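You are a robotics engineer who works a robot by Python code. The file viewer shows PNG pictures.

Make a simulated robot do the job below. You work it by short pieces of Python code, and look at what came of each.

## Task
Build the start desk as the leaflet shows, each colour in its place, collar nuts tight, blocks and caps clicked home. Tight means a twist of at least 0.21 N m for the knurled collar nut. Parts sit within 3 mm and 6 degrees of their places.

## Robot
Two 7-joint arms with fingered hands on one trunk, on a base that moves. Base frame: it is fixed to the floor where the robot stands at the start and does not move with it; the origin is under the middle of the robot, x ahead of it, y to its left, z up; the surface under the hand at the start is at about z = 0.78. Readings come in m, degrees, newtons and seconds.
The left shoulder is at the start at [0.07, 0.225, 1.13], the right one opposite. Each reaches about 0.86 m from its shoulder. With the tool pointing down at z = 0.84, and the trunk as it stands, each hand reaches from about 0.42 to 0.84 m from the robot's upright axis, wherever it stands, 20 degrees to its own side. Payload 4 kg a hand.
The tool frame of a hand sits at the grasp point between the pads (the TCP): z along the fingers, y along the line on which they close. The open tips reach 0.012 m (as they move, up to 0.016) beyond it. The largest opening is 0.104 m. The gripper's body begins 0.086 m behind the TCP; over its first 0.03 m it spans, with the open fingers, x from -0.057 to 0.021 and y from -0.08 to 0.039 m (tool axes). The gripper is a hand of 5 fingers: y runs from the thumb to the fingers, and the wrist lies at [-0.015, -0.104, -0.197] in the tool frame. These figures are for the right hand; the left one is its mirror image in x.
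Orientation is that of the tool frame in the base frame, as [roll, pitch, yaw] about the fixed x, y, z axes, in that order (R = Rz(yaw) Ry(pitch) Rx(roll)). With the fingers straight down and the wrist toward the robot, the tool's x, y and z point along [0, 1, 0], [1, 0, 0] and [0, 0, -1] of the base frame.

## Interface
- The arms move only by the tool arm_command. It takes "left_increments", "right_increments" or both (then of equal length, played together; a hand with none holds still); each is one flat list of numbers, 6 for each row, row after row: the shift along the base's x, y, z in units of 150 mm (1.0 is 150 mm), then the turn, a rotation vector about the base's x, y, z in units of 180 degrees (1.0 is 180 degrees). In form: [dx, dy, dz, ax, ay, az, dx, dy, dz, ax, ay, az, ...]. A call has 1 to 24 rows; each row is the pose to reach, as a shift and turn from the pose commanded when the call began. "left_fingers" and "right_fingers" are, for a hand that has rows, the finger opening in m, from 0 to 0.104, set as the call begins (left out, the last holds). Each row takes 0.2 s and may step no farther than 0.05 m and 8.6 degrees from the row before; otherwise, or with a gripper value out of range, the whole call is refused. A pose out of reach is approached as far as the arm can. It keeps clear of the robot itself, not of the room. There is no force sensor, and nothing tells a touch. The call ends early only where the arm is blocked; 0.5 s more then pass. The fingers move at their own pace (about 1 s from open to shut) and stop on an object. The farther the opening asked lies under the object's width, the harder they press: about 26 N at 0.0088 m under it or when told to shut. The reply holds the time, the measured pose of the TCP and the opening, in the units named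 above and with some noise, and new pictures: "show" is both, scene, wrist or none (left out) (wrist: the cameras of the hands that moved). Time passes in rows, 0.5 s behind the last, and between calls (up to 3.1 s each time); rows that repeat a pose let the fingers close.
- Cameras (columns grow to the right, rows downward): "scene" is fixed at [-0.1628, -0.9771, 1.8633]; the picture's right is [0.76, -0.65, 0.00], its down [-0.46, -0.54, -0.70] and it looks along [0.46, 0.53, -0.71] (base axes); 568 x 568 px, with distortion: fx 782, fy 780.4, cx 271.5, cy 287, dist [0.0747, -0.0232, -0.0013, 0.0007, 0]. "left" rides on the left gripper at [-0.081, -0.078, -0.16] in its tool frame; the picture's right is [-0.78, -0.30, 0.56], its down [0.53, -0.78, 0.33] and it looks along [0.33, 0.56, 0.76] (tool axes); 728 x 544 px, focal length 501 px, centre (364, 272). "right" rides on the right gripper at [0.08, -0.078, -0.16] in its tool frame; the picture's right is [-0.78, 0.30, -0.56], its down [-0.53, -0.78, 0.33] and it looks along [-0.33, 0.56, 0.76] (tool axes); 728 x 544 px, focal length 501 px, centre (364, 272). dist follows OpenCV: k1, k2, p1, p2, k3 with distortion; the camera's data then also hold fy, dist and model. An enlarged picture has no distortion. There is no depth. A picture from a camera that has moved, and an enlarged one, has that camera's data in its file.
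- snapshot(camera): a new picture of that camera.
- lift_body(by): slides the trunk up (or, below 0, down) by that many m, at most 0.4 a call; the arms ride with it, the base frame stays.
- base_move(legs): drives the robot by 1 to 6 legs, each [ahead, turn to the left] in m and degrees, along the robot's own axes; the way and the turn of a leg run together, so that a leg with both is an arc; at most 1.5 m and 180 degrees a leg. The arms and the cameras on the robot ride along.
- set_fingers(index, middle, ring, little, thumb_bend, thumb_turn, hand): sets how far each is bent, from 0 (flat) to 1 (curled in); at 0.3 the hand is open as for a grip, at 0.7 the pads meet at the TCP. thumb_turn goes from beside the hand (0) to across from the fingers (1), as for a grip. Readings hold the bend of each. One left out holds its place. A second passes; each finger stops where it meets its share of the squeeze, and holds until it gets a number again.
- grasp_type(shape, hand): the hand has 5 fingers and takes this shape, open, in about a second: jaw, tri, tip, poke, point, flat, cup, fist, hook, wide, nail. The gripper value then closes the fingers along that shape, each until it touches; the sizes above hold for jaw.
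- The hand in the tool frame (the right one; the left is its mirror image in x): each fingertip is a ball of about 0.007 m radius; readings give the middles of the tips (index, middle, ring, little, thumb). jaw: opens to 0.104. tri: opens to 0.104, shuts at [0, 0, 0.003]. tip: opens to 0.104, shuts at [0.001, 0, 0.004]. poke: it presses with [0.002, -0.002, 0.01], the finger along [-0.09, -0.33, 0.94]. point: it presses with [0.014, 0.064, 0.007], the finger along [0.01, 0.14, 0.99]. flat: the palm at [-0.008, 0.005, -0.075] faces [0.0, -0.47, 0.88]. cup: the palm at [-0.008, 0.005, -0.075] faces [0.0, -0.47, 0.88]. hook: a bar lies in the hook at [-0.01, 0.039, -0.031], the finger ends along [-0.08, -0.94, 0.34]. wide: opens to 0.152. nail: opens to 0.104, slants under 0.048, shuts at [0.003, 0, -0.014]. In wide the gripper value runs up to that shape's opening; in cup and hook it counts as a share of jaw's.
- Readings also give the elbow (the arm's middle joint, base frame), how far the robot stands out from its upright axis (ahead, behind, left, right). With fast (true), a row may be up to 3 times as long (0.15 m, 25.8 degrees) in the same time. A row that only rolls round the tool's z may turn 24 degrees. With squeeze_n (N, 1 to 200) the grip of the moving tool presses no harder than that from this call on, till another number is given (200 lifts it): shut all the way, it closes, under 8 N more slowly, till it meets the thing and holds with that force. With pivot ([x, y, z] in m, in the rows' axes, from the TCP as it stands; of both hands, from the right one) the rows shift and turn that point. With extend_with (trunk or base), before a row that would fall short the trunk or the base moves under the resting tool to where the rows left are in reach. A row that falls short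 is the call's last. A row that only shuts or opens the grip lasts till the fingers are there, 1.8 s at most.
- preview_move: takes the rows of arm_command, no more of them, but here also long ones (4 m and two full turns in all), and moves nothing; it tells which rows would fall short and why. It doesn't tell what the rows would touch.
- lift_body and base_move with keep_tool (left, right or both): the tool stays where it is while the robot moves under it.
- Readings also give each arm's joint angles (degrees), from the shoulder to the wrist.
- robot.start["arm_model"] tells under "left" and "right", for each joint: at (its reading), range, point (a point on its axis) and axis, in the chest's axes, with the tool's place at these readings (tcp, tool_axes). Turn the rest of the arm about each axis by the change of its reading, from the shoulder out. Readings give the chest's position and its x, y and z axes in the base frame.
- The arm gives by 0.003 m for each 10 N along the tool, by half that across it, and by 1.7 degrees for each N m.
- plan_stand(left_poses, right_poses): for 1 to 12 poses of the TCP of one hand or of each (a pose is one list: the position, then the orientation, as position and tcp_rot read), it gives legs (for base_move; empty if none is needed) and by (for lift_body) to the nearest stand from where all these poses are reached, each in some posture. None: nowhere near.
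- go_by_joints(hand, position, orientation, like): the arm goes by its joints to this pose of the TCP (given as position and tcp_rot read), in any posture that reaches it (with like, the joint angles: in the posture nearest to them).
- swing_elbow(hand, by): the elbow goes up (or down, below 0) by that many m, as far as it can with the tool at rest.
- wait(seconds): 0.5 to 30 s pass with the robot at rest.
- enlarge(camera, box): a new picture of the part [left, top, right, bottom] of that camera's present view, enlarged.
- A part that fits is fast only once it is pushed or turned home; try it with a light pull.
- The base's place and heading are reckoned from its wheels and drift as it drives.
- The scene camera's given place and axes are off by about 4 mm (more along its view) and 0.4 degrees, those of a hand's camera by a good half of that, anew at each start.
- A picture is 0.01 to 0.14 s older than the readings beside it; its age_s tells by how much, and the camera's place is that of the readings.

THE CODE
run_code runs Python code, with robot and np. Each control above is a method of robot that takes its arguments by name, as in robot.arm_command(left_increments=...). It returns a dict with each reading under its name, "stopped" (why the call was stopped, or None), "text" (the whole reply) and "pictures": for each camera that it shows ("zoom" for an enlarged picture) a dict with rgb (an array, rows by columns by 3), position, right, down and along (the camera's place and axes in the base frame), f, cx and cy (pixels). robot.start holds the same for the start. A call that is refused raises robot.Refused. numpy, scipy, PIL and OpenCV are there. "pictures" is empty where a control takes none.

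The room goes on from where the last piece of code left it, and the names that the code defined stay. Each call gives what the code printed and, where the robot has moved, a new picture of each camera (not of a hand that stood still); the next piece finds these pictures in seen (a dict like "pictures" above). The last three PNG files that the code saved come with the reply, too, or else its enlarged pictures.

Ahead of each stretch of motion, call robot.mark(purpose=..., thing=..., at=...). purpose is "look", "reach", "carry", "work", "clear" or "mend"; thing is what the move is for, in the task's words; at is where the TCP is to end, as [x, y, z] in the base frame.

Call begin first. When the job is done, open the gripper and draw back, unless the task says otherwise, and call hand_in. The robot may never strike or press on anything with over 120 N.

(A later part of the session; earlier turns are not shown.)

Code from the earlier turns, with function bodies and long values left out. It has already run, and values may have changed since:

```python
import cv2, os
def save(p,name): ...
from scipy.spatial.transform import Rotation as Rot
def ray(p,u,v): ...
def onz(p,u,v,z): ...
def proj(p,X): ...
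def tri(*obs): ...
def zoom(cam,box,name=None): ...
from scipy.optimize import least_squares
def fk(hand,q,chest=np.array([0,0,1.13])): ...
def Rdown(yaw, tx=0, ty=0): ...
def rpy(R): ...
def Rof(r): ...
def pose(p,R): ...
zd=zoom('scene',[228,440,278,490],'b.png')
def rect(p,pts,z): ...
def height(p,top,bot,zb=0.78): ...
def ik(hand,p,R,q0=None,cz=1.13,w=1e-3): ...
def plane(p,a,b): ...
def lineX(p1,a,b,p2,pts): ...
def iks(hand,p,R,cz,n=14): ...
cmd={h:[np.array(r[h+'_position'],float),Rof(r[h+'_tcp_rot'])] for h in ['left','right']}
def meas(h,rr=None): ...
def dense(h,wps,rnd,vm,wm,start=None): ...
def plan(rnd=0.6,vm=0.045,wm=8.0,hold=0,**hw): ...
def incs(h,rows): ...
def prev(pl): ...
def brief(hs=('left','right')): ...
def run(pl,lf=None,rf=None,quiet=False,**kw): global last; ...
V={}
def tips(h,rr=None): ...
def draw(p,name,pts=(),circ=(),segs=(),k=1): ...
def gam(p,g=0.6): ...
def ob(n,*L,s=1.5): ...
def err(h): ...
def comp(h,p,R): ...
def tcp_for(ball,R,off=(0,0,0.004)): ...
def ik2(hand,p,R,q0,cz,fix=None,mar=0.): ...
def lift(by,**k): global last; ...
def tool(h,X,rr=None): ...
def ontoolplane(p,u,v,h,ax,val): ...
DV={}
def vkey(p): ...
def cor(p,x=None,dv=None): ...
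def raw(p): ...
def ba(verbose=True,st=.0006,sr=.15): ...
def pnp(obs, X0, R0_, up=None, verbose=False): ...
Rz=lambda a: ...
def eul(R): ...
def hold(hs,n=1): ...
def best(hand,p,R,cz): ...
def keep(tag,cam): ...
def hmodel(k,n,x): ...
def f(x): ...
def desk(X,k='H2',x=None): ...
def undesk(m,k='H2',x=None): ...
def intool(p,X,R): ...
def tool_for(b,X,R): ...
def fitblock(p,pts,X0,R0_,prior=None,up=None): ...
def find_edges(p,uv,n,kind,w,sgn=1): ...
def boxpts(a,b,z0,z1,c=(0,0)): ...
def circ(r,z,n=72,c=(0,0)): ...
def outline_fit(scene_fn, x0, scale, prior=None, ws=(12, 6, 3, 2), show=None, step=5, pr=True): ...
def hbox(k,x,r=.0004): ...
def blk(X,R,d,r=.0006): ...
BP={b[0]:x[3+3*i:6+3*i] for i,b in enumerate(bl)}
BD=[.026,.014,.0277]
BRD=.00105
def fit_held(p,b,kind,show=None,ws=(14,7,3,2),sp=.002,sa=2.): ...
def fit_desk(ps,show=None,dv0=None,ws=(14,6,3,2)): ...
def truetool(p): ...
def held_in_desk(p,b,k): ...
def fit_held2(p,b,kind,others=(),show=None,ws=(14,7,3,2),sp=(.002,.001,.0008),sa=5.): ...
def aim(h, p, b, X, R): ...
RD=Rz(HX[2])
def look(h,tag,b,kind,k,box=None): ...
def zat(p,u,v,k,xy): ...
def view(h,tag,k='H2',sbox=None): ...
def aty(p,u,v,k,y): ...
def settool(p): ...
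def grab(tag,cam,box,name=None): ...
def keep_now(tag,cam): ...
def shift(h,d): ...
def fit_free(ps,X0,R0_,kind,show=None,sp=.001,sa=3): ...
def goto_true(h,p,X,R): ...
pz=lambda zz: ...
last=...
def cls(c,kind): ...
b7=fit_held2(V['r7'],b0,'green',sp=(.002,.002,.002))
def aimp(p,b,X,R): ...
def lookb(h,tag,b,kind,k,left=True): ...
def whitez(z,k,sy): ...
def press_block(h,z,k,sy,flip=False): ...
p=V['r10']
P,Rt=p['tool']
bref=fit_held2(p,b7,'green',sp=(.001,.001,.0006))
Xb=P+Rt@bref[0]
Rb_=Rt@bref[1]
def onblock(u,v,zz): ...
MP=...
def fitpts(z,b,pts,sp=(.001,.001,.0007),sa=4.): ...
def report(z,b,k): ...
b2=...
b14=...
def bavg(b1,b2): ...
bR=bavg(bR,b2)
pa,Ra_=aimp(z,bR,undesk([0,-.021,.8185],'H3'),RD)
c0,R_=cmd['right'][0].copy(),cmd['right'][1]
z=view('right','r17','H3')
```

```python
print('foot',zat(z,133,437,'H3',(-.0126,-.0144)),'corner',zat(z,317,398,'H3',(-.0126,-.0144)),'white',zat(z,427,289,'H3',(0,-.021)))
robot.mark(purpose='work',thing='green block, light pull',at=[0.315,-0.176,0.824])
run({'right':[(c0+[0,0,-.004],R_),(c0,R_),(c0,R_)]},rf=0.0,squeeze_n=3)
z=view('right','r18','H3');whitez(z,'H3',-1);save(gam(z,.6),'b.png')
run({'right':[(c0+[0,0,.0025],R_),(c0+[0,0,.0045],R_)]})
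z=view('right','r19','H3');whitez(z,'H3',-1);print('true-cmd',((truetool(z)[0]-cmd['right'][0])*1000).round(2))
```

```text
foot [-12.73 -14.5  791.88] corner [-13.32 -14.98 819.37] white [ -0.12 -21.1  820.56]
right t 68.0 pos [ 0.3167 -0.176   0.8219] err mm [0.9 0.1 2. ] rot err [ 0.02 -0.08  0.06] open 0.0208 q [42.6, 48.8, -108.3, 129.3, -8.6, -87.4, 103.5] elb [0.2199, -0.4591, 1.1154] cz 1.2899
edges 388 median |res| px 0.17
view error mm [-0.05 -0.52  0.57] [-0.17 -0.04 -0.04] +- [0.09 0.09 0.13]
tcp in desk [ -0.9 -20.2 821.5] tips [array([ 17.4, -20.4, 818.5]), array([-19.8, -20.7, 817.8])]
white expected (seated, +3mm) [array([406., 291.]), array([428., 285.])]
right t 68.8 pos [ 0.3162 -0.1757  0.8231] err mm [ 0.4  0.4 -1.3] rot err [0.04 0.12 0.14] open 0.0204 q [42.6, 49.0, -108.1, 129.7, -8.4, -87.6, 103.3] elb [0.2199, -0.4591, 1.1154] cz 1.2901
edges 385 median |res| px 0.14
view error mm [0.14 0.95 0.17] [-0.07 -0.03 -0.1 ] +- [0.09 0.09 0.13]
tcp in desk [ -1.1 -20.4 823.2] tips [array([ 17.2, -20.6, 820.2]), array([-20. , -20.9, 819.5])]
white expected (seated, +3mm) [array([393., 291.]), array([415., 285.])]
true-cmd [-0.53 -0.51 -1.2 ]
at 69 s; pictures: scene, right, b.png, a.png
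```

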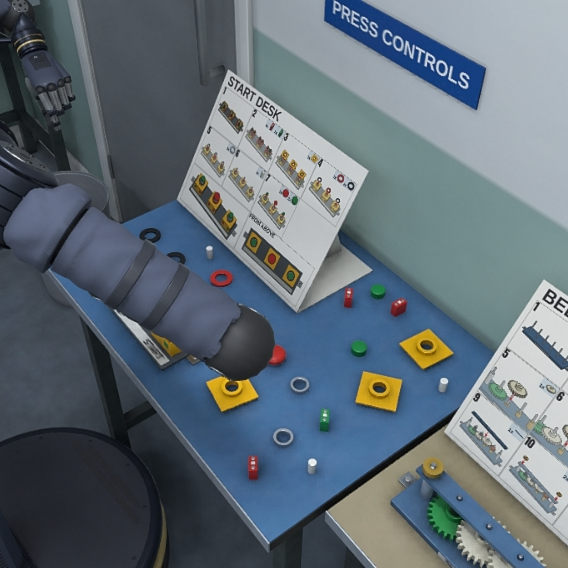

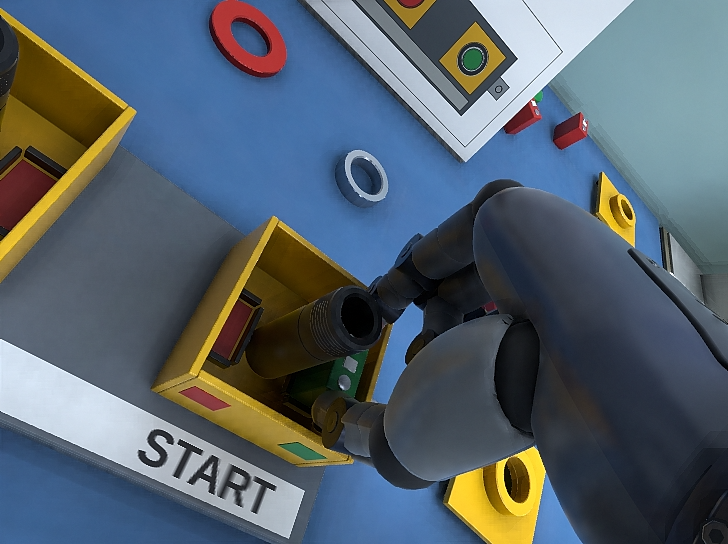

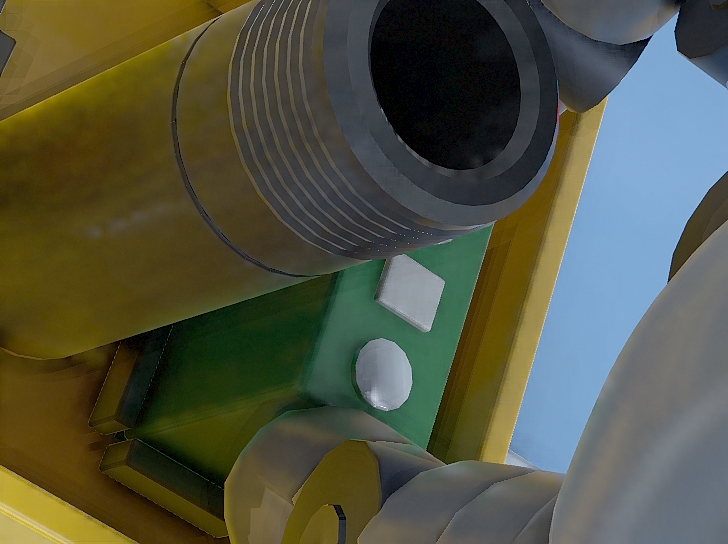

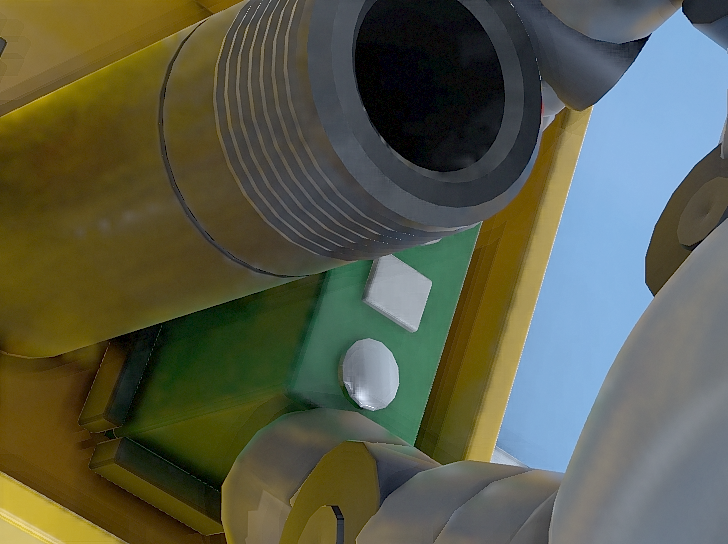

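```python
def whitez(z,k,sy):
    q=cor(z);print('white top centre expected (seated, +3mm)',[proj(q,undesk([0,sy*.021,zz],k))[0].round(0) for zz in (.8205,.8235)])
run({'right':[(c0+[0,0,.001],R_),(c0+[0,0,-.003],R_)]})
z=view('right','r20','H3');whitez(z,'H3',-1);save(gam(z,.6),'b.png');print('true-cmd',((truetool(z)[0]-cmd['right'][0])*1000).round(2))
run({'right':[(c0+[0,0,.001],R_),(c0+[0,0,.0045],R_)]})
z=view('right','r21','H3');whitez(z,'H3',-1);print('true-cmd',((truetool(z)[0]-cmd['right'][0])*1000).round(2))
```

```text
right t 69.5 pos [ 0.317  -0.1763  0.8196] err mm [ 1.2 -0.2  2.7] rot err [ 0.12 -0.19  0.06] open 0.0211 q [42.2, 48.6, -108.1, 128.9, -8.9, -87.2, 103.5] elb [0.2194, -0.4594, 1.1139] cz 1.289
edges 393 median |res| px 0.14
view error mm [-0.36 -0.63  0.66] [-0.05 -0.01 -0.13] +- [0.08 0.08 0.12]
tcp in desk [ -0.9 -19.4 820.1] tips [array([ 17.4, -19.7, 817.2]), array([-19.9, -20.6, 815.6])]
white top centre expected (seated, +3mm) [array([429., 290.]), array([451., 284.])]
true-cmd [-0.27  0.42  3.19]
right t 70.2 pos [ 0.3168 -0.1753  0.8227] err mm [ 1.   0.8 -1.7] rot err [0.04 0.22 0.03] open 0.0203 q [42.3, 48.9, -107.8, 129.6, -8.4, -87.5, 103.1] elb [0.2199, -0.4599, 1.1163] cz 1.2893
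edges 390 median |res| px 0.13
view error mm [-0.1  -0.63 -0.19] [-0.05 -0.06 -0.15] +- [0.09 0.09 0.13]
tcp in desk [ -1.2 -19.9 822.4] tips [array([ 17.1, -20.2, 819.4]), array([-20.5, -19.2, 819.2])]
white top centre expected (seated, +3mm) [array([408., 289.]), array([430., 283.])]
true-cmd [-0.59 -0.08 -1.94]
at 70 s; pictures: scene, b.png, a.png
```

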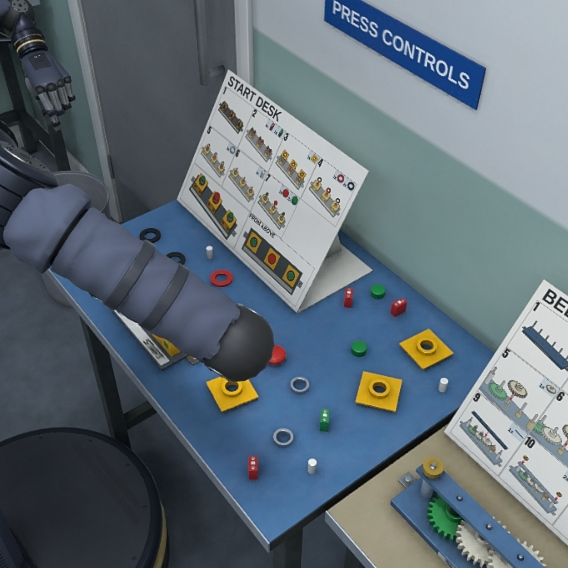

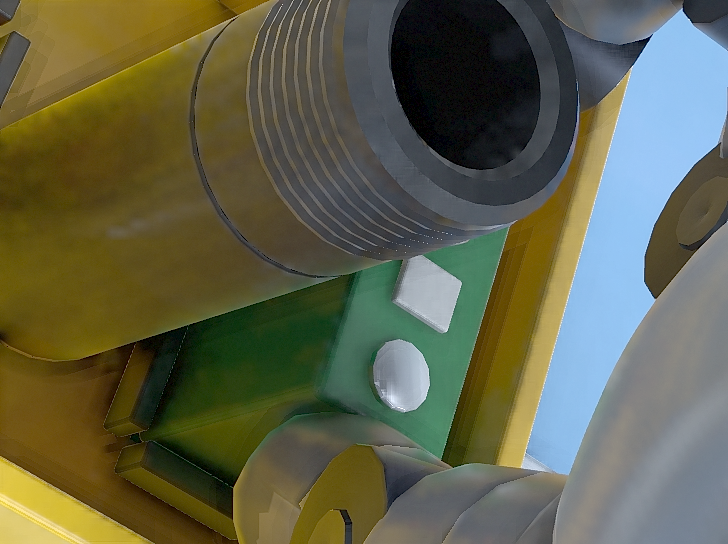

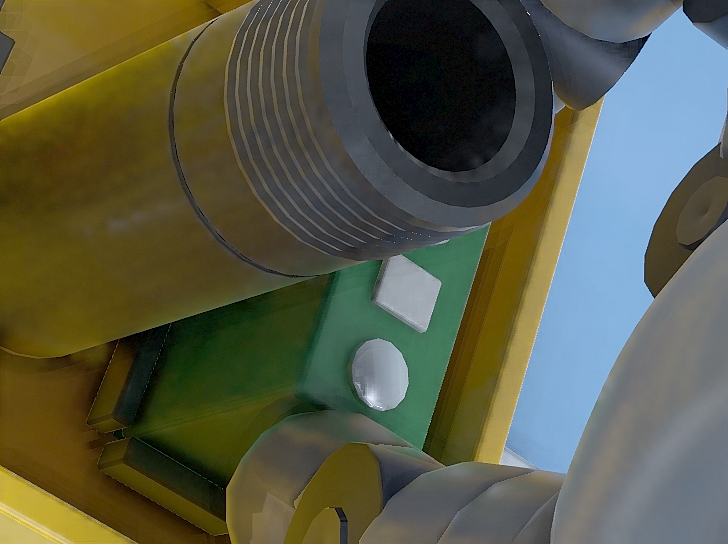

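```python
OFF={'right':np.array([-.0005,-.0002,-.0007]),'left':np.array([-.0026,-.0003,-.0018])}
ZT=.7811
def dv_cmd(p):
    P,Rt=p['tool'];c,Rc=p['cmd'];return np.r_[c+OFF[p['cam']]-P,Rot.from_matrix(Rc@Rt.T).as_rotvec()*.5]
def box_around(p,X,half):
    u,v=proj(cor(p),X)[0];hw=half*4/3
    u=np.clip(u,hw,728-hw);v=np.clip(v,half,544-half);return [u-hw,v-half,u+hw,v+half]
def see_block(h,tag,x0,kind):
    F=keep_now(tag+'F',h);d0=dv_cmd(F);DV[vkey(F)]=d0
    z=grab(tag,h,box_around(F,[x0[0],x0[1],.795],60))
    def sc(x):return [(z,cor(z,None,d0+np.r_[0,0,x[3],0,0,0]),blk([x[0],x[1],ZT+BD[2]],Rz(x[2]),BD,BRD),BRD,kind,1)]
    x,sd=outline_fit(sc,np.r_[x0,0],[1e-3,1e-3,1,1e-3],prior=lambda x:[x[3]/.0007*.6],ws=(30,14,6,3,2),show={'a.png':z})
    DV[vkey(F)]=d0+np.r_[0,0,x[3],0,0,0];print('block',x[:3],'moved mm',((x[:2]-x0[:2])*1000).round(1),'dz',round(x[3]*1000,2),'+-',(sd*[1e3,1e3,1,1e3]).round(2));return z,x[:3]
c,*o=rect(cor(zd),[(234,183),(335,182),(336,345),(233,347)],.8085);BP['Rd']=np.r_[c[:2],o[2]];print(BP)
robot.mark(purpose='reach',thing='red block',at=[float(c[0]),float(c[1]),0.811])
x0=BP['Rd'];c0=cmd['right'][0]
pl=plan(right=[(c0+[0,0,.012],None,.008),(c0+[0,-.012,.06],None,.03),([.28,-.36,.885],Rdown(30)),([x0[0],x0[1],.84],Rdown(x0[2]))]);prev(pl)
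for q3 in [-60,-80,-100]:print(ik2('right',np.array([x0[0],x0[1],.81]),Rdown(x0[2]),[42,70,q3,110,0,-40,60],1.289,fix=(2,q3)))
```

```text
{'Gb': array([ 0.6669, -0.5575, -6.9207]), 'Rd': array([ 0.2437, -0.4602, 50.    ]), 'Ra': array([ 0.5098,  0.1284, 74.867 ]), 'Ra2': array([ 0.5343,  0.0662, 85.1609]), 'Ga': array([ 0.3893, -0.4682, 42.1036]), 'Rb': array([ 0.6158, -0.296 , 40.4216]), 'Rc': array([ 0.6687, -0.3751, -6.4637])}
12 rows: every row is in reach
right fingertips at the last pose, as now bent (base frame): [[0.255, -0.447, 0.836], [0.249, -0.468, 0.894], [0.259, -0.481, 0.902], [0.268, -0.489, 0.907], [0.231, -0.475, 0.837]]
(array([-10.,  95., -60.,  99.,  16.,  24.,  31.]), np.float64(0.0), np.float64(0.0), array([ 0.08, -0.55,  1.3 ]))
(array([ 12.,  94., -80.,  99.,  10.,  23.,  36.]), np.float64(0.0), np.float64(0.0), array([ 0.07, -0.56,  1.3 ]))
(array([  34.,   94., -100.,   99.,    4.,   23.,   41.]), np.float64(0.0), np.float64(0.0), array([ 0.06, -0.56,  1.29]))
at 70 s; pictures: scene
```

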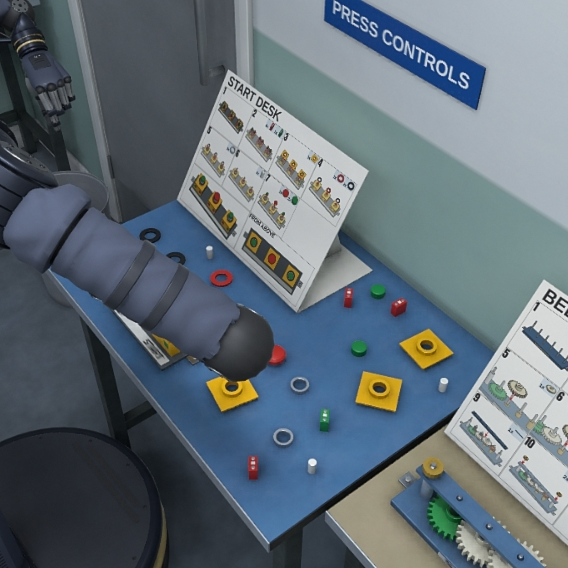

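```python
run(pl,rf=0.045,squeeze_n=200)
z,xb=see_block('right','r22',BP['Rd'],'red')
```

```text
right t 73.1 pos [ 0.2439 -0.4616  0.8405] err mm [ 0.2 -1.4  0.5] rot err [ 0.35  0.1  -0.  ] open 0.0434 q [32.7, 99.2, -96.2, 103.1, -2.8, 23.8, 48.6] elb [0.051, -0.5529, 1.316] cz 1.2887
edges 17 median |res| px 0.18
block [ 0.2455 -0.459  48.8001] moved mm [1.8 1.2] dz -0.01 +- [0.44 0.21 1.21 0.7 ]
at 73 s; pictures: scene, right, a.png
```

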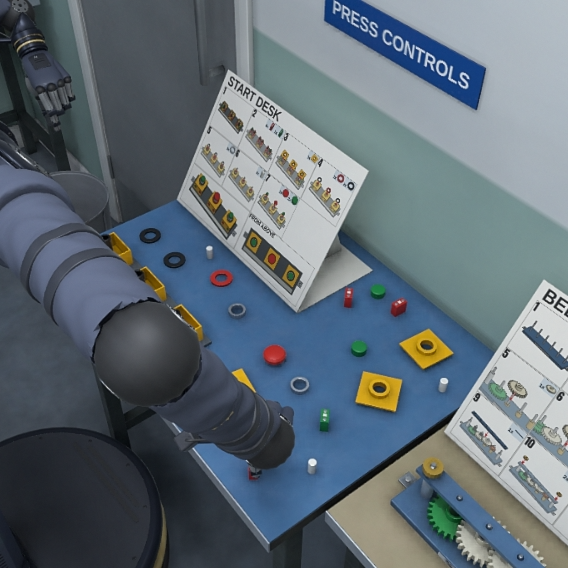

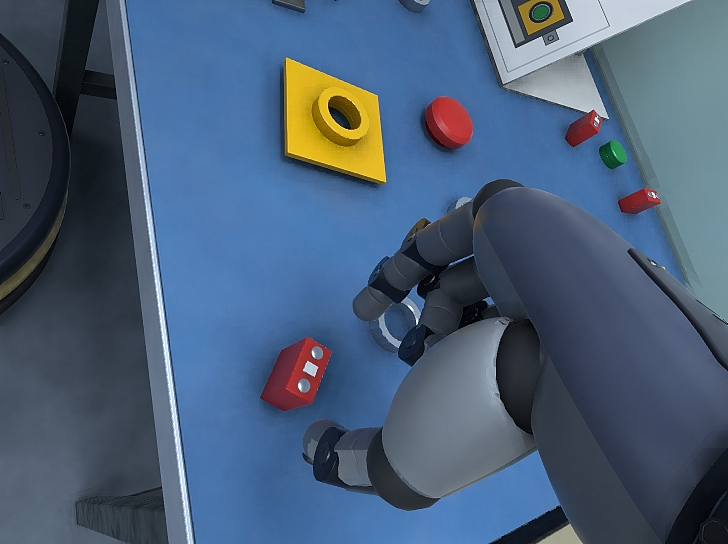

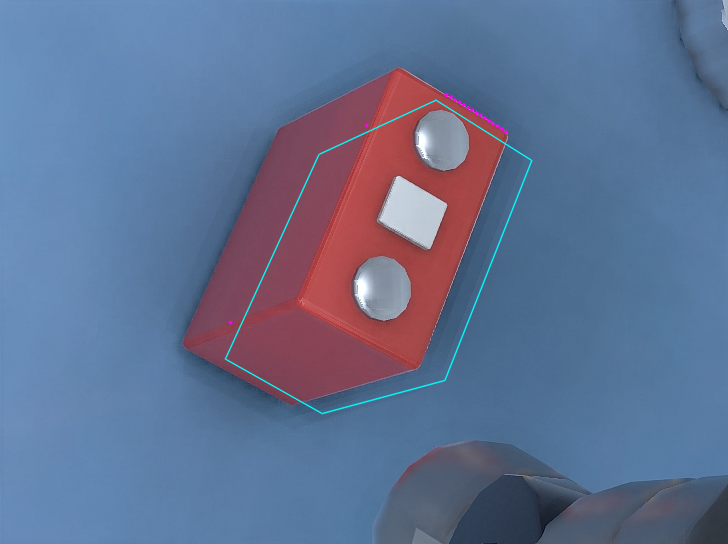

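```python
_cls2=cls
def cls(c,kind):
    c=np.asarray(c,float);r,g,b=c[...,0],c[...,1],c[...,2];s=r+g+b+15
    if kind=='red':return ((r-g)/s>.14)&(r>b*1.02)&(g<.6*r)
    return _cls2(c,kind)
def blob_centre(z,kind,uv):
    m=cls(cv2.GaussianBlur(z['rgb'],(0,0),1.5),kind).astype(np.uint8);m=cv2.morphologyEx(m,cv2.MORPH_CLOSE,np.ones((9,9),np.uint8))
    cs,_=cv2.findContours(m,cv2.RETR_EXTERNAL,cv2.CHAIN_APPROX_SIMPLE);best=None
    for c in cs:
        h=cv2.convexHull(c);M=cv2.moments(h)
        if M['m00']<1500:continue
        cc=np.array([M['m10'],M['m01']])/M['m00'];sc=np.linalg.norm(cc-uv)
        if best is None or sc<best[0]:best=(sc,cc)
    return best[1]
def hull_centre(q,X):
    M=cv2.moments(cv2.convexHull(proj(q,X).astype(np.float32)));return np.array([M['m10'],M['m01']])/M['m00']
def fit_block_view(z,x0,kind):
    d0=dv_cmd(z);q=cor(z,None,d0);x0=np.array(x0,float);xi=x0.copy()
    uv=hull_centre(q,blk([x0[0],x0[1],ZT+BD[2]],Rz(x0[2]),BD,0));bc=blob_centre(z,kind,uv)
    xi[:2]+=(onz(q,*bc,.795)-onz(q,*uv,.795))[:2]
    def sc(x):return [(z,cor(z,None,d0+np.r_[0,0,x[3],0,0,0]),blk([x[0],x[1],ZT+BD[2]],Rz(x[2]),BD,BRD),BRD,kind,1)]
    x,sd=outline_fit(sc,np.r_[xi,0],[1e-3,1e-3,1,1e-3],prior=lambda x:[x[3]/.0007*.6],ws=(20,10,5,3,2),show={'a.png':z})
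    DV[vkey(z)]=d0+np.r_[0,0,x[3],0,0,0];print('block',x[:3],'moved mm',((x[:2]-x0[:2])*1000).round(1),'dz',round(x[3]*1000,2),'+-',(sd*[1e3,1e3,1,1e3]).round(2));return x[:3]
def see_block(h,tag,x0,kind):
    F=keep_now(tag+'F',h);DV[vkey(F)]=dv_cmd(F)
    z=grab(tag,h,box_around(F,[x0[0],x0[1],.795],60));return z,fit_block_view(z,x0,kind)
xb=fit_block_view(z,BP['Rd'],'red');print(dv_cmd(z))
grab('r22lid','right',[260,40,420,200]);grab('r22cap','right',[410,85,490,160]);0
```

```text
edges 180 median |res| px 0.31
block [ 0.243  -0.4563 49.863 ] moved mm [-0.7  4. ] dz 0.98 +- [0.12 0.02 0.17 0.22]
[-0.0015  0.0017 -0.0005 -0.0018 -0.0007  0.0011]
at 73 s; pictures: a.png
```

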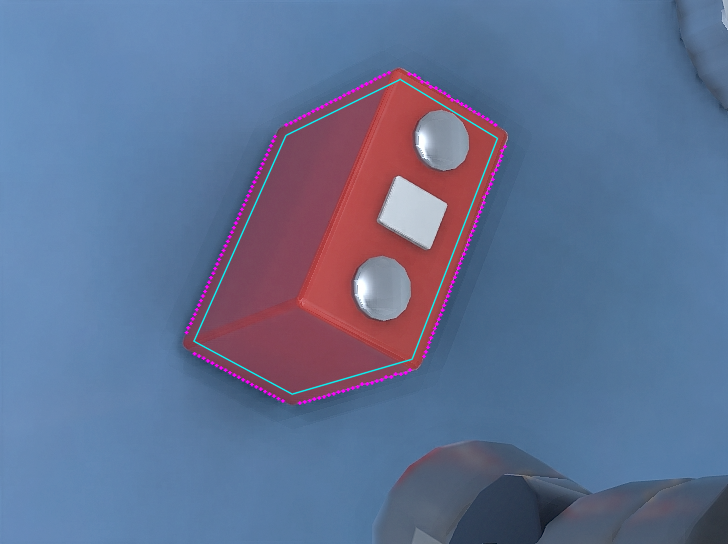

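```python
def grip_block(z,xb,kind,tag,yaw=None,top=.0016):
    h=z['cam'];Rt=Rdown(xb[2] if yaw is None else yaw);X=np.array([xb[0],xb[1],ZT+BD[2]])
    pa,Ra_=goto_true(h,z,X-Rt@[-.0005,-.0003,top],Rt)
    run(plan(**{h:[(pa+[0,0,.014],Ra_,.015),(pa,Ra_,.012)]},rnd=.3),**{h[0]+'f':.038},quiet=True)
    run(hold([h],1),**{h[0]+'f':0.},squeeze_n=20)
    zz=grab(tag,h,[278,300,408,420]);print(last[h+'_fingertips'][0],last[h+'_fingertips'][4])
    DV[vkey(zz)]=dv_cmd(zz)
    return zz,fit_held2(zz,(np.array([-.0005,0,top]),np.array([[0,1,0],[1,0,0],[0,0,-1.]])),kind,sp=(.002,.002,.001),sa=3.,show={'a.png':zz})
zz,bR=grip_block(z,xb,'red','r23');print(eul(Rdown(0)@bR[1]))
```

```text
right t 75.7 pos [ 0.2423 -0.4559  0.8099] err mm [-1.  -0.4 -0.2] rot err [-0.09 -0.19 -0.13] open 0.0204 q [34.3, 94.6, -100.8, 100.1, 5.0, 21.8, 39.8] elb [0.066, -0.5561, 1.2926] cz 1.2887
[0.0003, 0.0155, 0.0038] [-0.0001, -0.0197, 0.003]
edges 22 median |res| px 0.15
held shift mm [ 0.   -0.73  0.13] [ 0.1 -0.1 -0.1] +- [2.   0.62 0.92] [2.8 0.8 1.3] at [-0.5  -0.73  1.73]
[ 0.1 -0.1 -0.1]
at 76 s; pictures: scene, right, a.png
```

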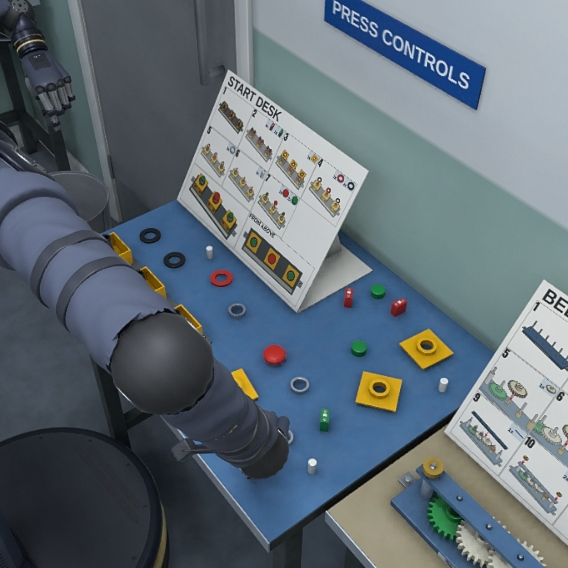

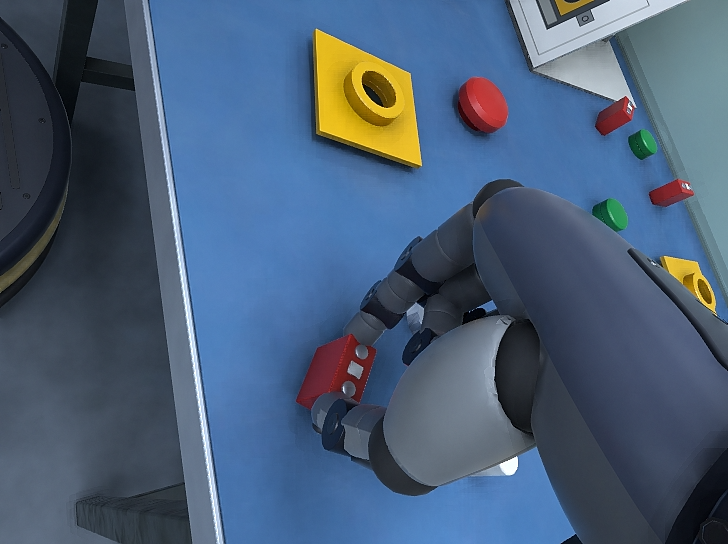

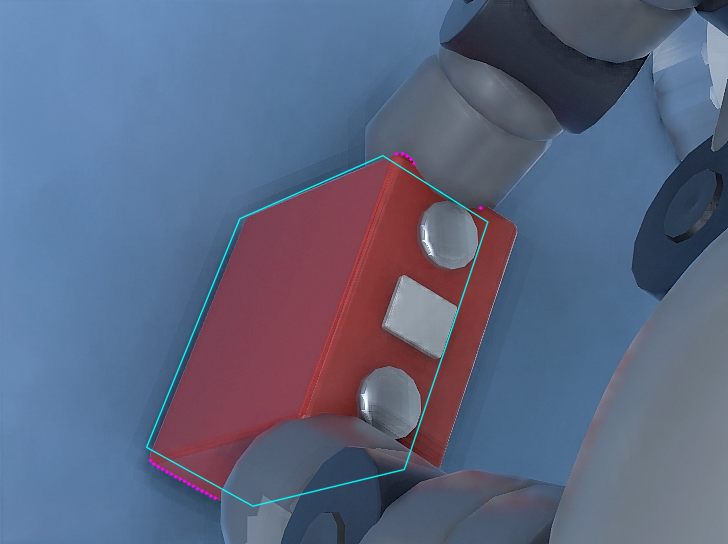

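```python
B0=np.array([[0,1,0],[1,0,0],[0,0,-1.]])
bR=fit_held2(zz,(np.array([-.0005,0,.0016]),B0),'red',sp=(.003,.003,.002),sa=3.,ws=(30,15,7,3,2),show={'a.png':zz});print(eul(Rdown(0)@bR[1]))
P,Rt=truetool(zz);print('world',P+Rt@bR[0],'cmd',cmd['right'][0],dv_cmd(zz))
```

```text
edges 145 median |res| px 0.25
held shift mm [-0.74 -1.82 -2.13] [-0.1 -0.9  0.1] +- [0.23 0.32 0.41] [0.2 0.5 0.3] at [-1.24 -1.82 -0.53]
[-0.1 -0.9  0.1]
world [ 0.2426 -0.4579  0.81  ] cmd [ 0.2433 -0.4555  0.8101] [-0.0005  0.0011  0.0003  0.0005  0.0009  0.0009]
at 76 s; pictures: a.png
```

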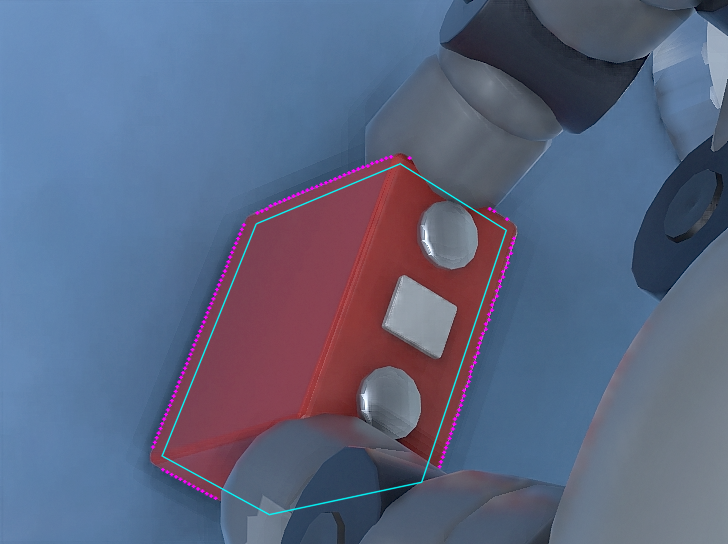

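```python
c0,R_=cmd['right'][0].copy(),cmd['right'][1]
run({'right':[(c0,R_),(c0+R_@[0,-.001,0]+[0,0,.0018],R_)]},rf=.032,quiet=True)
run(hold(['right'],1),rf=0.,squeeze_n=20)
zz=grab('r24','right',[278,300,408,420]);print(last['right_fingertips'][0],last['right_fingertips'][4]);DV[vkey(zz)]=dv_cmd(zz)
bR=fit_held2(zz,(np.array([-.001,-.0005,.001]),B0),'red',sp=(.003,.003,.002),sa=3.,ws=(30,15,7,3,2),show={'a.png':zz});print(eul(Rdown(0)@bR[1]))
def aimc(h,b,X,R,off=None):
    tp,tR=tool_for(b,X,R);return tp-(OFF[h] if off is None else off),tR
pa,Ra_=aimc('right',bR,undesk([0,-.021,.826],'H2'),RD)
pl=plan(right=[(cmd['right'][0]+[0,0,.04],None,.025),([.30,-.33,.90],Rdown(25)),(pa+RD@[.003,-.02,.075],Ra_),(pa+RD@[0,-.0005,.03],Ra_,.025),(pa,Ra_,.012)],rnd=.55);prev(pl)
```

```text
right t 78.5 pos [ 0.2425 -0.4572  0.8114] err mm [-0.2 -0.9 -0.5] rot err [-0.09 -0.19 -0.13] open 0.02 q [34.2, 94.9, -100.6, 100.3, 4.7, 21.9, 40.1] elb [0.0629, -0.5557, 1.293] cz 1.2887
[-0.0003, 0.0157, 0.0043] [-0.0001, -0.0194, 0.0016]
edges 140 median |res| px 0.23
held shift mm [-0.18 -0.32  0.79] [-0.3  0.3 -0.1] +- [0.24 0.35 0.44] [0.2 0.6 0.3] at [-1.18 -0.82  1.79]
[-0.3  0.3 -0.1]
17 rows: every row is in reach
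right fingertips at the last pose, as now bent (base frame): [[0.342, -0.052, 0.825], [0.321, -0.059, 0.88], [0.317, -0.076, 0.889], [0.316, -0.087, 0.895], [0.307, -0.05, 0.826]]
at 78 s; pictures: scene, a.png
```

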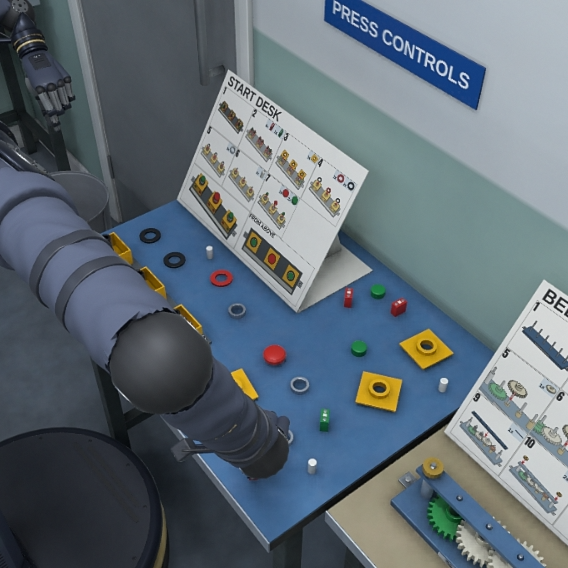

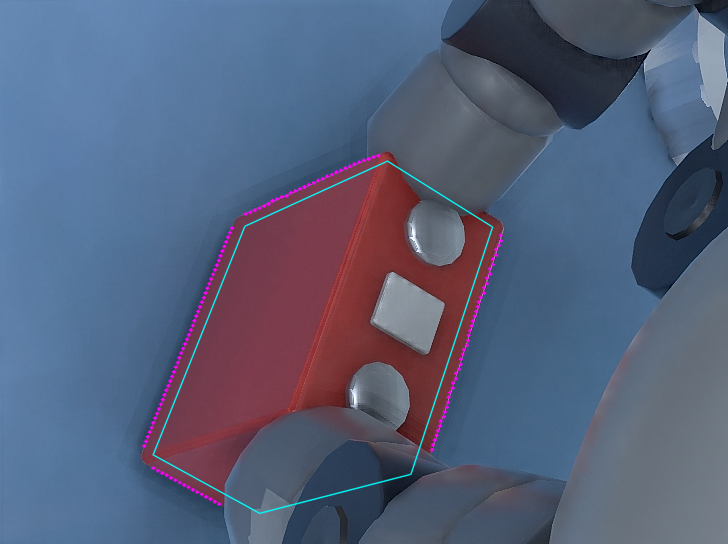

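```python
robot.mark(purpose='carry',thing='red block to the STOP housing, right socket',at=[0.3246,-0.0526,0.821])
run(pl)
def reg(zref,z,b):
    # has the block shifted in the pinch? match the white button's patch between two zooms of the same box
    q=raw(zref);P,Rt=zref['tool'];out=[]
    for m in ([0,0,.001],[-.008,0,.001]):
        u,v=proj(q,P+Rt@(b[0]+b[1]@np.array(m)))[0].astype(int);g=lambda p:cv2.Canny(cv2.GaussianBlur(cv2.cvtColor(p['rgb'],cv2.COLOR_RGB2HSV)[...,1],(0,0),1.5),20,60).astype(np.float32)
        A=cv2.GaussianBlur(g(zref),(0,0),1.5)[v-45:v+45,u-45:u+45];Bm=cv2.GaussianBlur(g(z),(0,0),1.5)[v-70:v+70,u-70:u+70]
        r=cv2.matchTemplate(Bm,A,cv2.TM_CCOEFF_NORMED);j,i=np.unravel_index(r.argmax(),r.shape);out.append((int(i-25),int(j-25),round(float(r.max()),2)))
    print('shift in pinch px',out)
z,b_=lookb('right','r25',bR,'red','H2');reg(zz,z,bR);save(gam(z,.55),'b.png')
```

```text
right t 82.4 pos [ 0.3256 -0.0527  0.829 ] err mm [-0.4 -1.4  0.5] rot err [0.04 0.04 0.12] open 0.0201 q [30.8, 29.9, -91.3, 122.2, -7.1, -94.3, 93.9] elb [0.2221, -0.371, 1.0342] cz 1.2896
edges 380 median |res| px 0.2
view error mm [-1.19 -1.1   0.56] [-0.08 -0.13 -0.14] +- [0.12 0.1  0.16]
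tcp in desk [  0.7 -21.1 828.1] tips [array([ 16.8, -19.9, 823.9]), array([-18.7, -21.2, 826.4])]
edges 25 median |res| px 0.05
held shift mm [ 0.08 -0.07  0.03] [-0.   0.5  0.6] +- [0.16 0.31 0.28] [0.4 1.5 0.8] at [-1.1  -0.89  1.81]
top [ -0.14 -22.27 826.28] bottom [ -0.14 -22.27 798.58] [ 0.  -0.   0.1]
top [ -0.21 -22.19 826.26] bottom [ -0.45 -22.19 798.56] [-0.   0.5  0.7]
true-cmd [-0.72 -1.46 -0.42]
shift in pinch px [(-1, -4, 0.96), (0, -4, 0.66)]
at 82 s; pictures: scene, right, a.png, b.png
```

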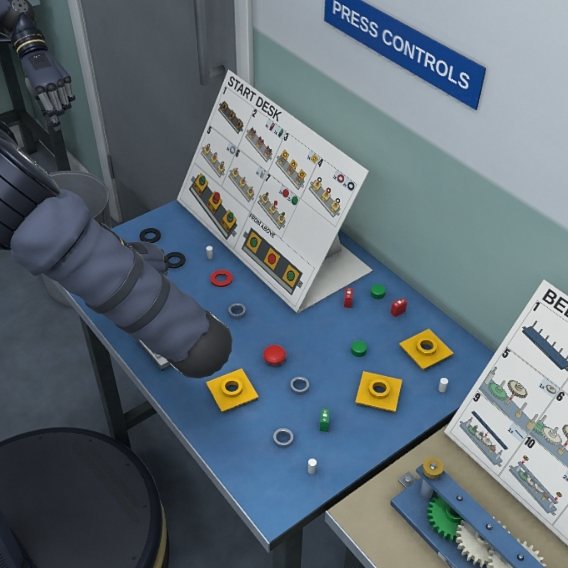

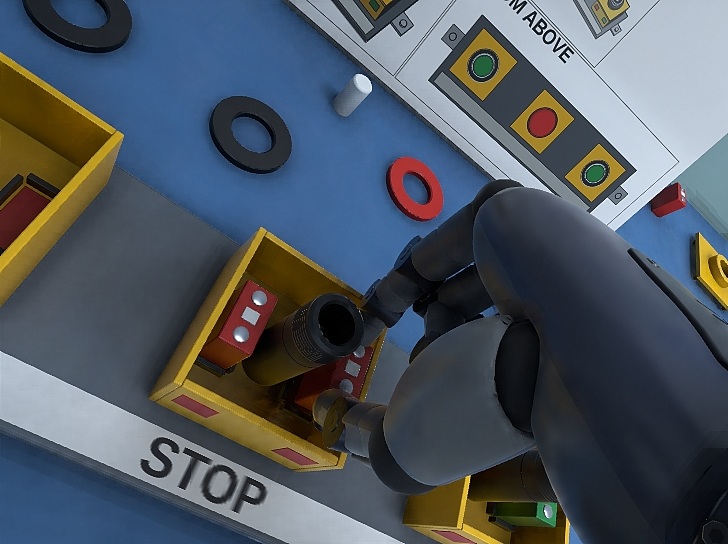

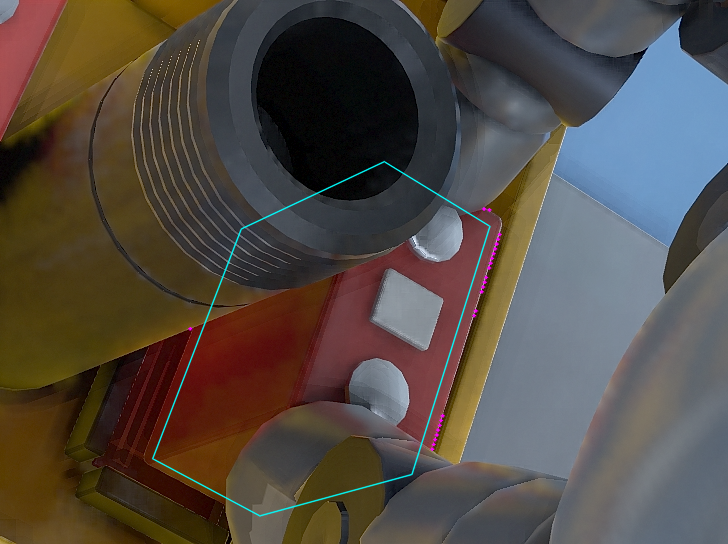

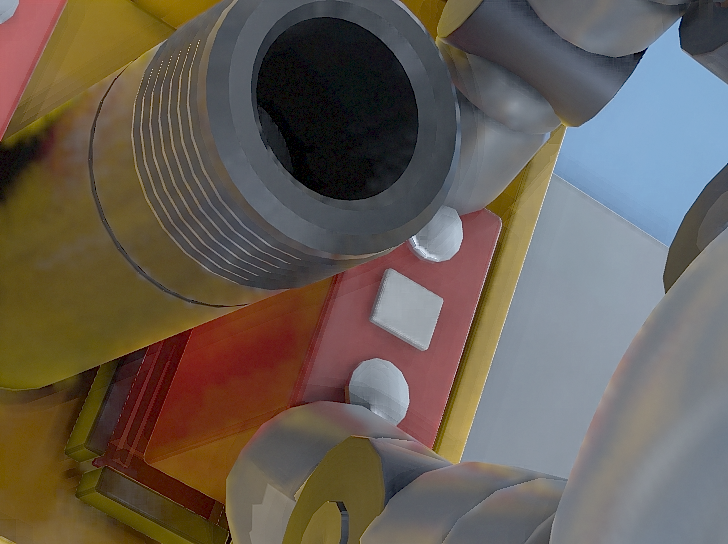

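```python
def insert_block(h,z,b,k,sy,tag,dxy):
    R_=cmd[h][1];X,e=held_in_desk(z,b,k);p1=shift(h,[dxy[0],dxy[1],0]);d=X[2]-.8193
    run({h:[(p1+[0,0,-(d-.0052)],R_),(p1+[0,0,-(d-.0025)],R_),(p1+[0,0,-d],R_)]})
    z2=view(h,tag,k);report(z2,b,k);whitez(z2,k,sy);print('true-cmd',((truetool(z2)[0]-cmd[h][0])*1000).round(2))
    return z2,held_in_desk(z2,b,k)[0][2]
def press_pull(h,k,sy,tag):
    c0,R_=cmd[h][0].copy(),cmd[h][1];at=[float(v) for v in c0]
    robot.mark(purpose='work',thing='block, press home',at=at)
    run({h:[(c0+[0,0,-.0033],R_),(c0+[0,0,-.0066],R_),(c0+[0,0,-.010],R_)]},**{h[0]+'f':0.},squeeze_n=26)
    z=view(h,tag+'p',k);whitez(z,k,sy);save(gam(z,.6),'b.png');print('true-cmd',((truetool(z)[0]-cmd[h][0])*1000).round(2))
    robot.mark(purpose='work',thing='block, light pull',at=at)
    run({h:[(c0+[0,0,-.006],R_),(c0+[0,0,-.003],R_),(c0+[0,0,-.003],R_)]},**{h[0]+'f':0.},squeeze_n=3,quiet=True)
    run({h:[(c0+[0,0,.001],R_),(c0+[0,0,.004],R_)]})
    z=view(h,tag+'q',k);whitez(z,k,sy);print('true-cmd',((truetool(z)[0]-cmd[h][0])*1000).round(2));return z
z,ztop=insert_block('right',z,bR,'H2',-1,'r26',(.0002,.0012))
if ztop<.8212: save(gam(z,.6),'c.png');z=press_pull('right','H2',-1,'r27')
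```

```text
right t 83.3 pos [ 0.3255 -0.049   0.8251] err mm [-0.7  1.1  3.6] rot err [ 0.23 -0.07  0.22] open 0.0203 q [30.6, 29.5, -91.2, 121.5, -7.4, -93.8, 93.9] elb [0.2214, -0.3678, 1.0339] cz 1.2897
edges 405 median |res| px 0.18
view error mm [-0.19 -0.39  0.3 ] [-0.06 -0.13 -0.07] +- [0.11 0.09 0.14]
tcp in desk [  0.7 -18.1 826.1] tips [array([ 16.9, -16.9, 822. ]), array([-18.7, -18.2, 824.4])]
top [ -0.08 -19.26 824.33] bottom [  0.02 -19.16 796.63] [ 0.2 -0.2  0.1]
white top centre expected (seated, +3mm) [array([397., 329.]), array([416., 322.])]
true-cmd [-0.75  0.35  4.61]
at 83 s; pictures: scene, right, a.png
```

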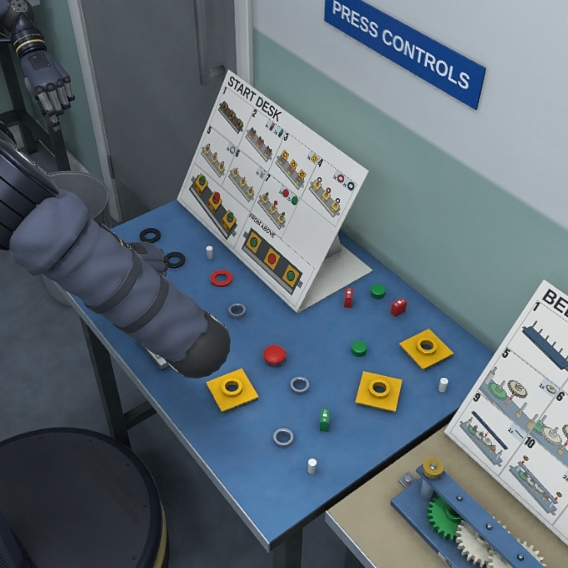

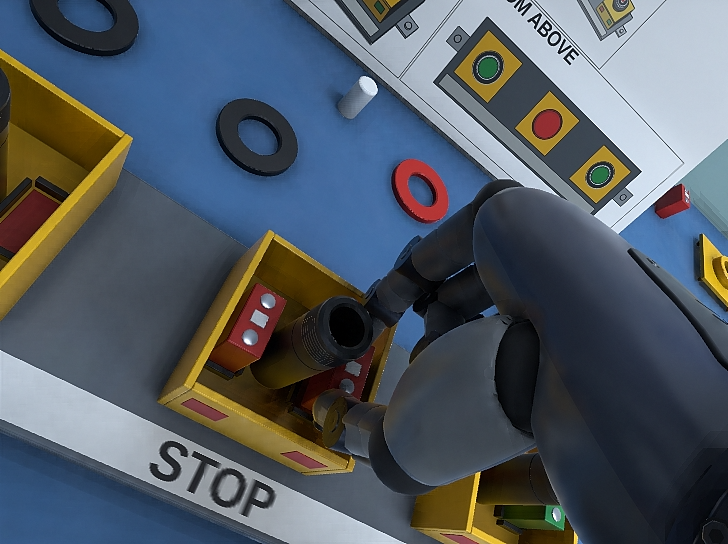

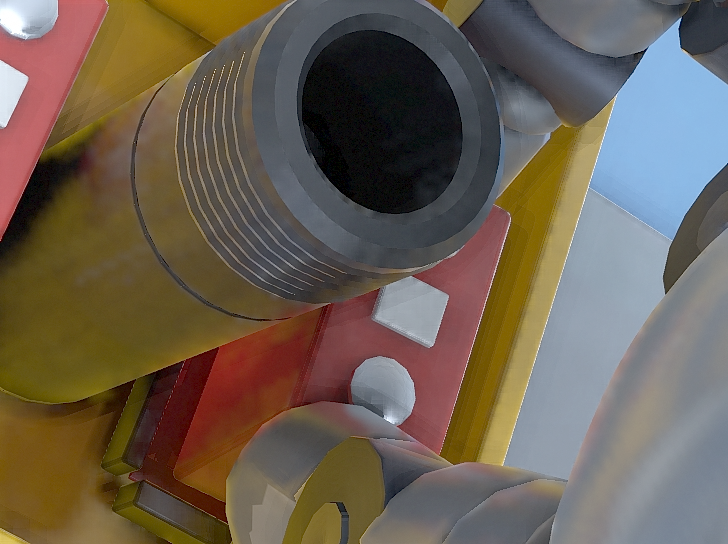

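```python
b24=fitpts(V['r24'],bR,dict(w1=(394,272),w2=(444,302),w3=(428,354),w4=(375,322),pm=(503,225),mp=(291,411),mpb=(141,457),pp=(388,152),ppb=(236,219)),sp=(.002,.002,.002))
print(eul(Rdown(0)@b24[1]),eul(Rdown(0)@bR[1]))
b25=fitpts(V['r25'],bR,dict(w1=(393,268),w2=(443,298),w3=(427,350),w4=(375,319),pm=(501,220),mpb=(144,459)),sp=(.001,.001,.0005));report(V['r25'],b25,'H2')
b26=fitpts(z,bR,dict(w2=(449,294),w3=(434,347),w4=(376,316),pm=(510,210),mpb=(174,477)),sp=(.001,.001,.0007),sa=8);report(z,b26,'H2')
print(last['right_fingertips'])
```

```text
res [-3.6 -1.4 -0.3  1.   0.4 -1.2 -2.  -0.8  0.8 -0.1  2.9  3.1 -1.1 -1.5  2.3 -1.   0.6  1.9] at [-1.72 -0.45  3.  ]
[-0.2  0.3 -1. ] [-0.3  0.3 -0.1]
res [-3.  -0.1  1.2  1.1  3.  -0.6 -1.4  0.1  1.7 -0.8 -1.3  0.2] at [-1.31 -0.55  2.26]
top [  0.14 -22.4  825.81] bottom [ -0.   -22.59 798.11] [-0.4  0.3  0.3]
res [-0.3 -0.2  1.8 -2.2 -1.2  1.6 -0.5  1.3  0.1 -0.4] at [-1.17 -0.54  1.4 ]
top [  0.21 -19.25 824.71] bottom [  0.16 -22.53 797.21] [-6.8  0.3  1.7]
[[0.0011, 0.0161, 0.0043], [-0.008, -0.0019, -0.0581], [-0.0245, -0.0049, -0.065], [-0.0367, -0.0063, -0.0696], [-0.0001, -0.0194, 0.0016]]
at 83 s; pictures: none, as the robot has not moved
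```

```python
robot.mark(purpose='mend',thing='red block, over its socket again',at=[0.3246,-0.0515,0.831])
c0,R_=cmd['right'][0].copy(),cmd['right'][1]
run({'right':[(c0+[0,0,.005],R_),(c0+[0,0,.010],R_)]})
z=view('right','r28','H2');save(gam(z,.55),'a.png')
def leftview(tag,k,X=(0,0,.825),half=45):
    LF=keep_now(tag+'F','left');lw=grab(tag+'w','left',[320,50,500,240]);DV[vkey(LF)]=DVL
    lz=grab(tag,'left',box_around(LF,undesk(X,k),half));fit_desk([lz,lw],dv0=DVL,ws=(10,5,3,2));return lz
DVL=DV[vkey(V['lpF'])].copy()
lz=leftview('lp28','H2',(0,-.021,.825));save(gam(lz,.6),'b.png');print(last['right_fingertips'])
```

```text
right t 83.9 pos [ 0.3262 -0.0512  0.8317] err mm [-0.  -1.1  0.2] rot err [0.04 0.14 0.12] open 0.0201 q [30.7, 29.7, -90.8, 122.6, -6.9, -94.8, 93.3] elb [0.2204, -0.3707, 1.0341] cz 1.2878
edges 385 median |res| px 0.19
view error mm [-0.66 -0.54  0.52] [-0.06 -0.13 -0.08] +- [0.13 0.11 0.16]
tcp in desk [  1.1 -20.2 830.9] tips [array([ 17.2, -19.1, 826.7]), array([-18.3, -20.3, 829.3])]
edges 307 median |res| px 0.2
view error mm [ 0.   -1.38 -2.43] [ 0.06  0.07 -0.06] +- [0.35 0.32 0.69]
[[0.0011, 0.0161, 0.0043], [-0.008, -0.0019, -0.0581], [-0.0245, -0.0049, -0.065], [-0.0367, -0.0063, -0.0696], [-0.0001, -0.0194, 0.0016]]
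at 84 s; pictures: scene, right, a.png, b.png
```

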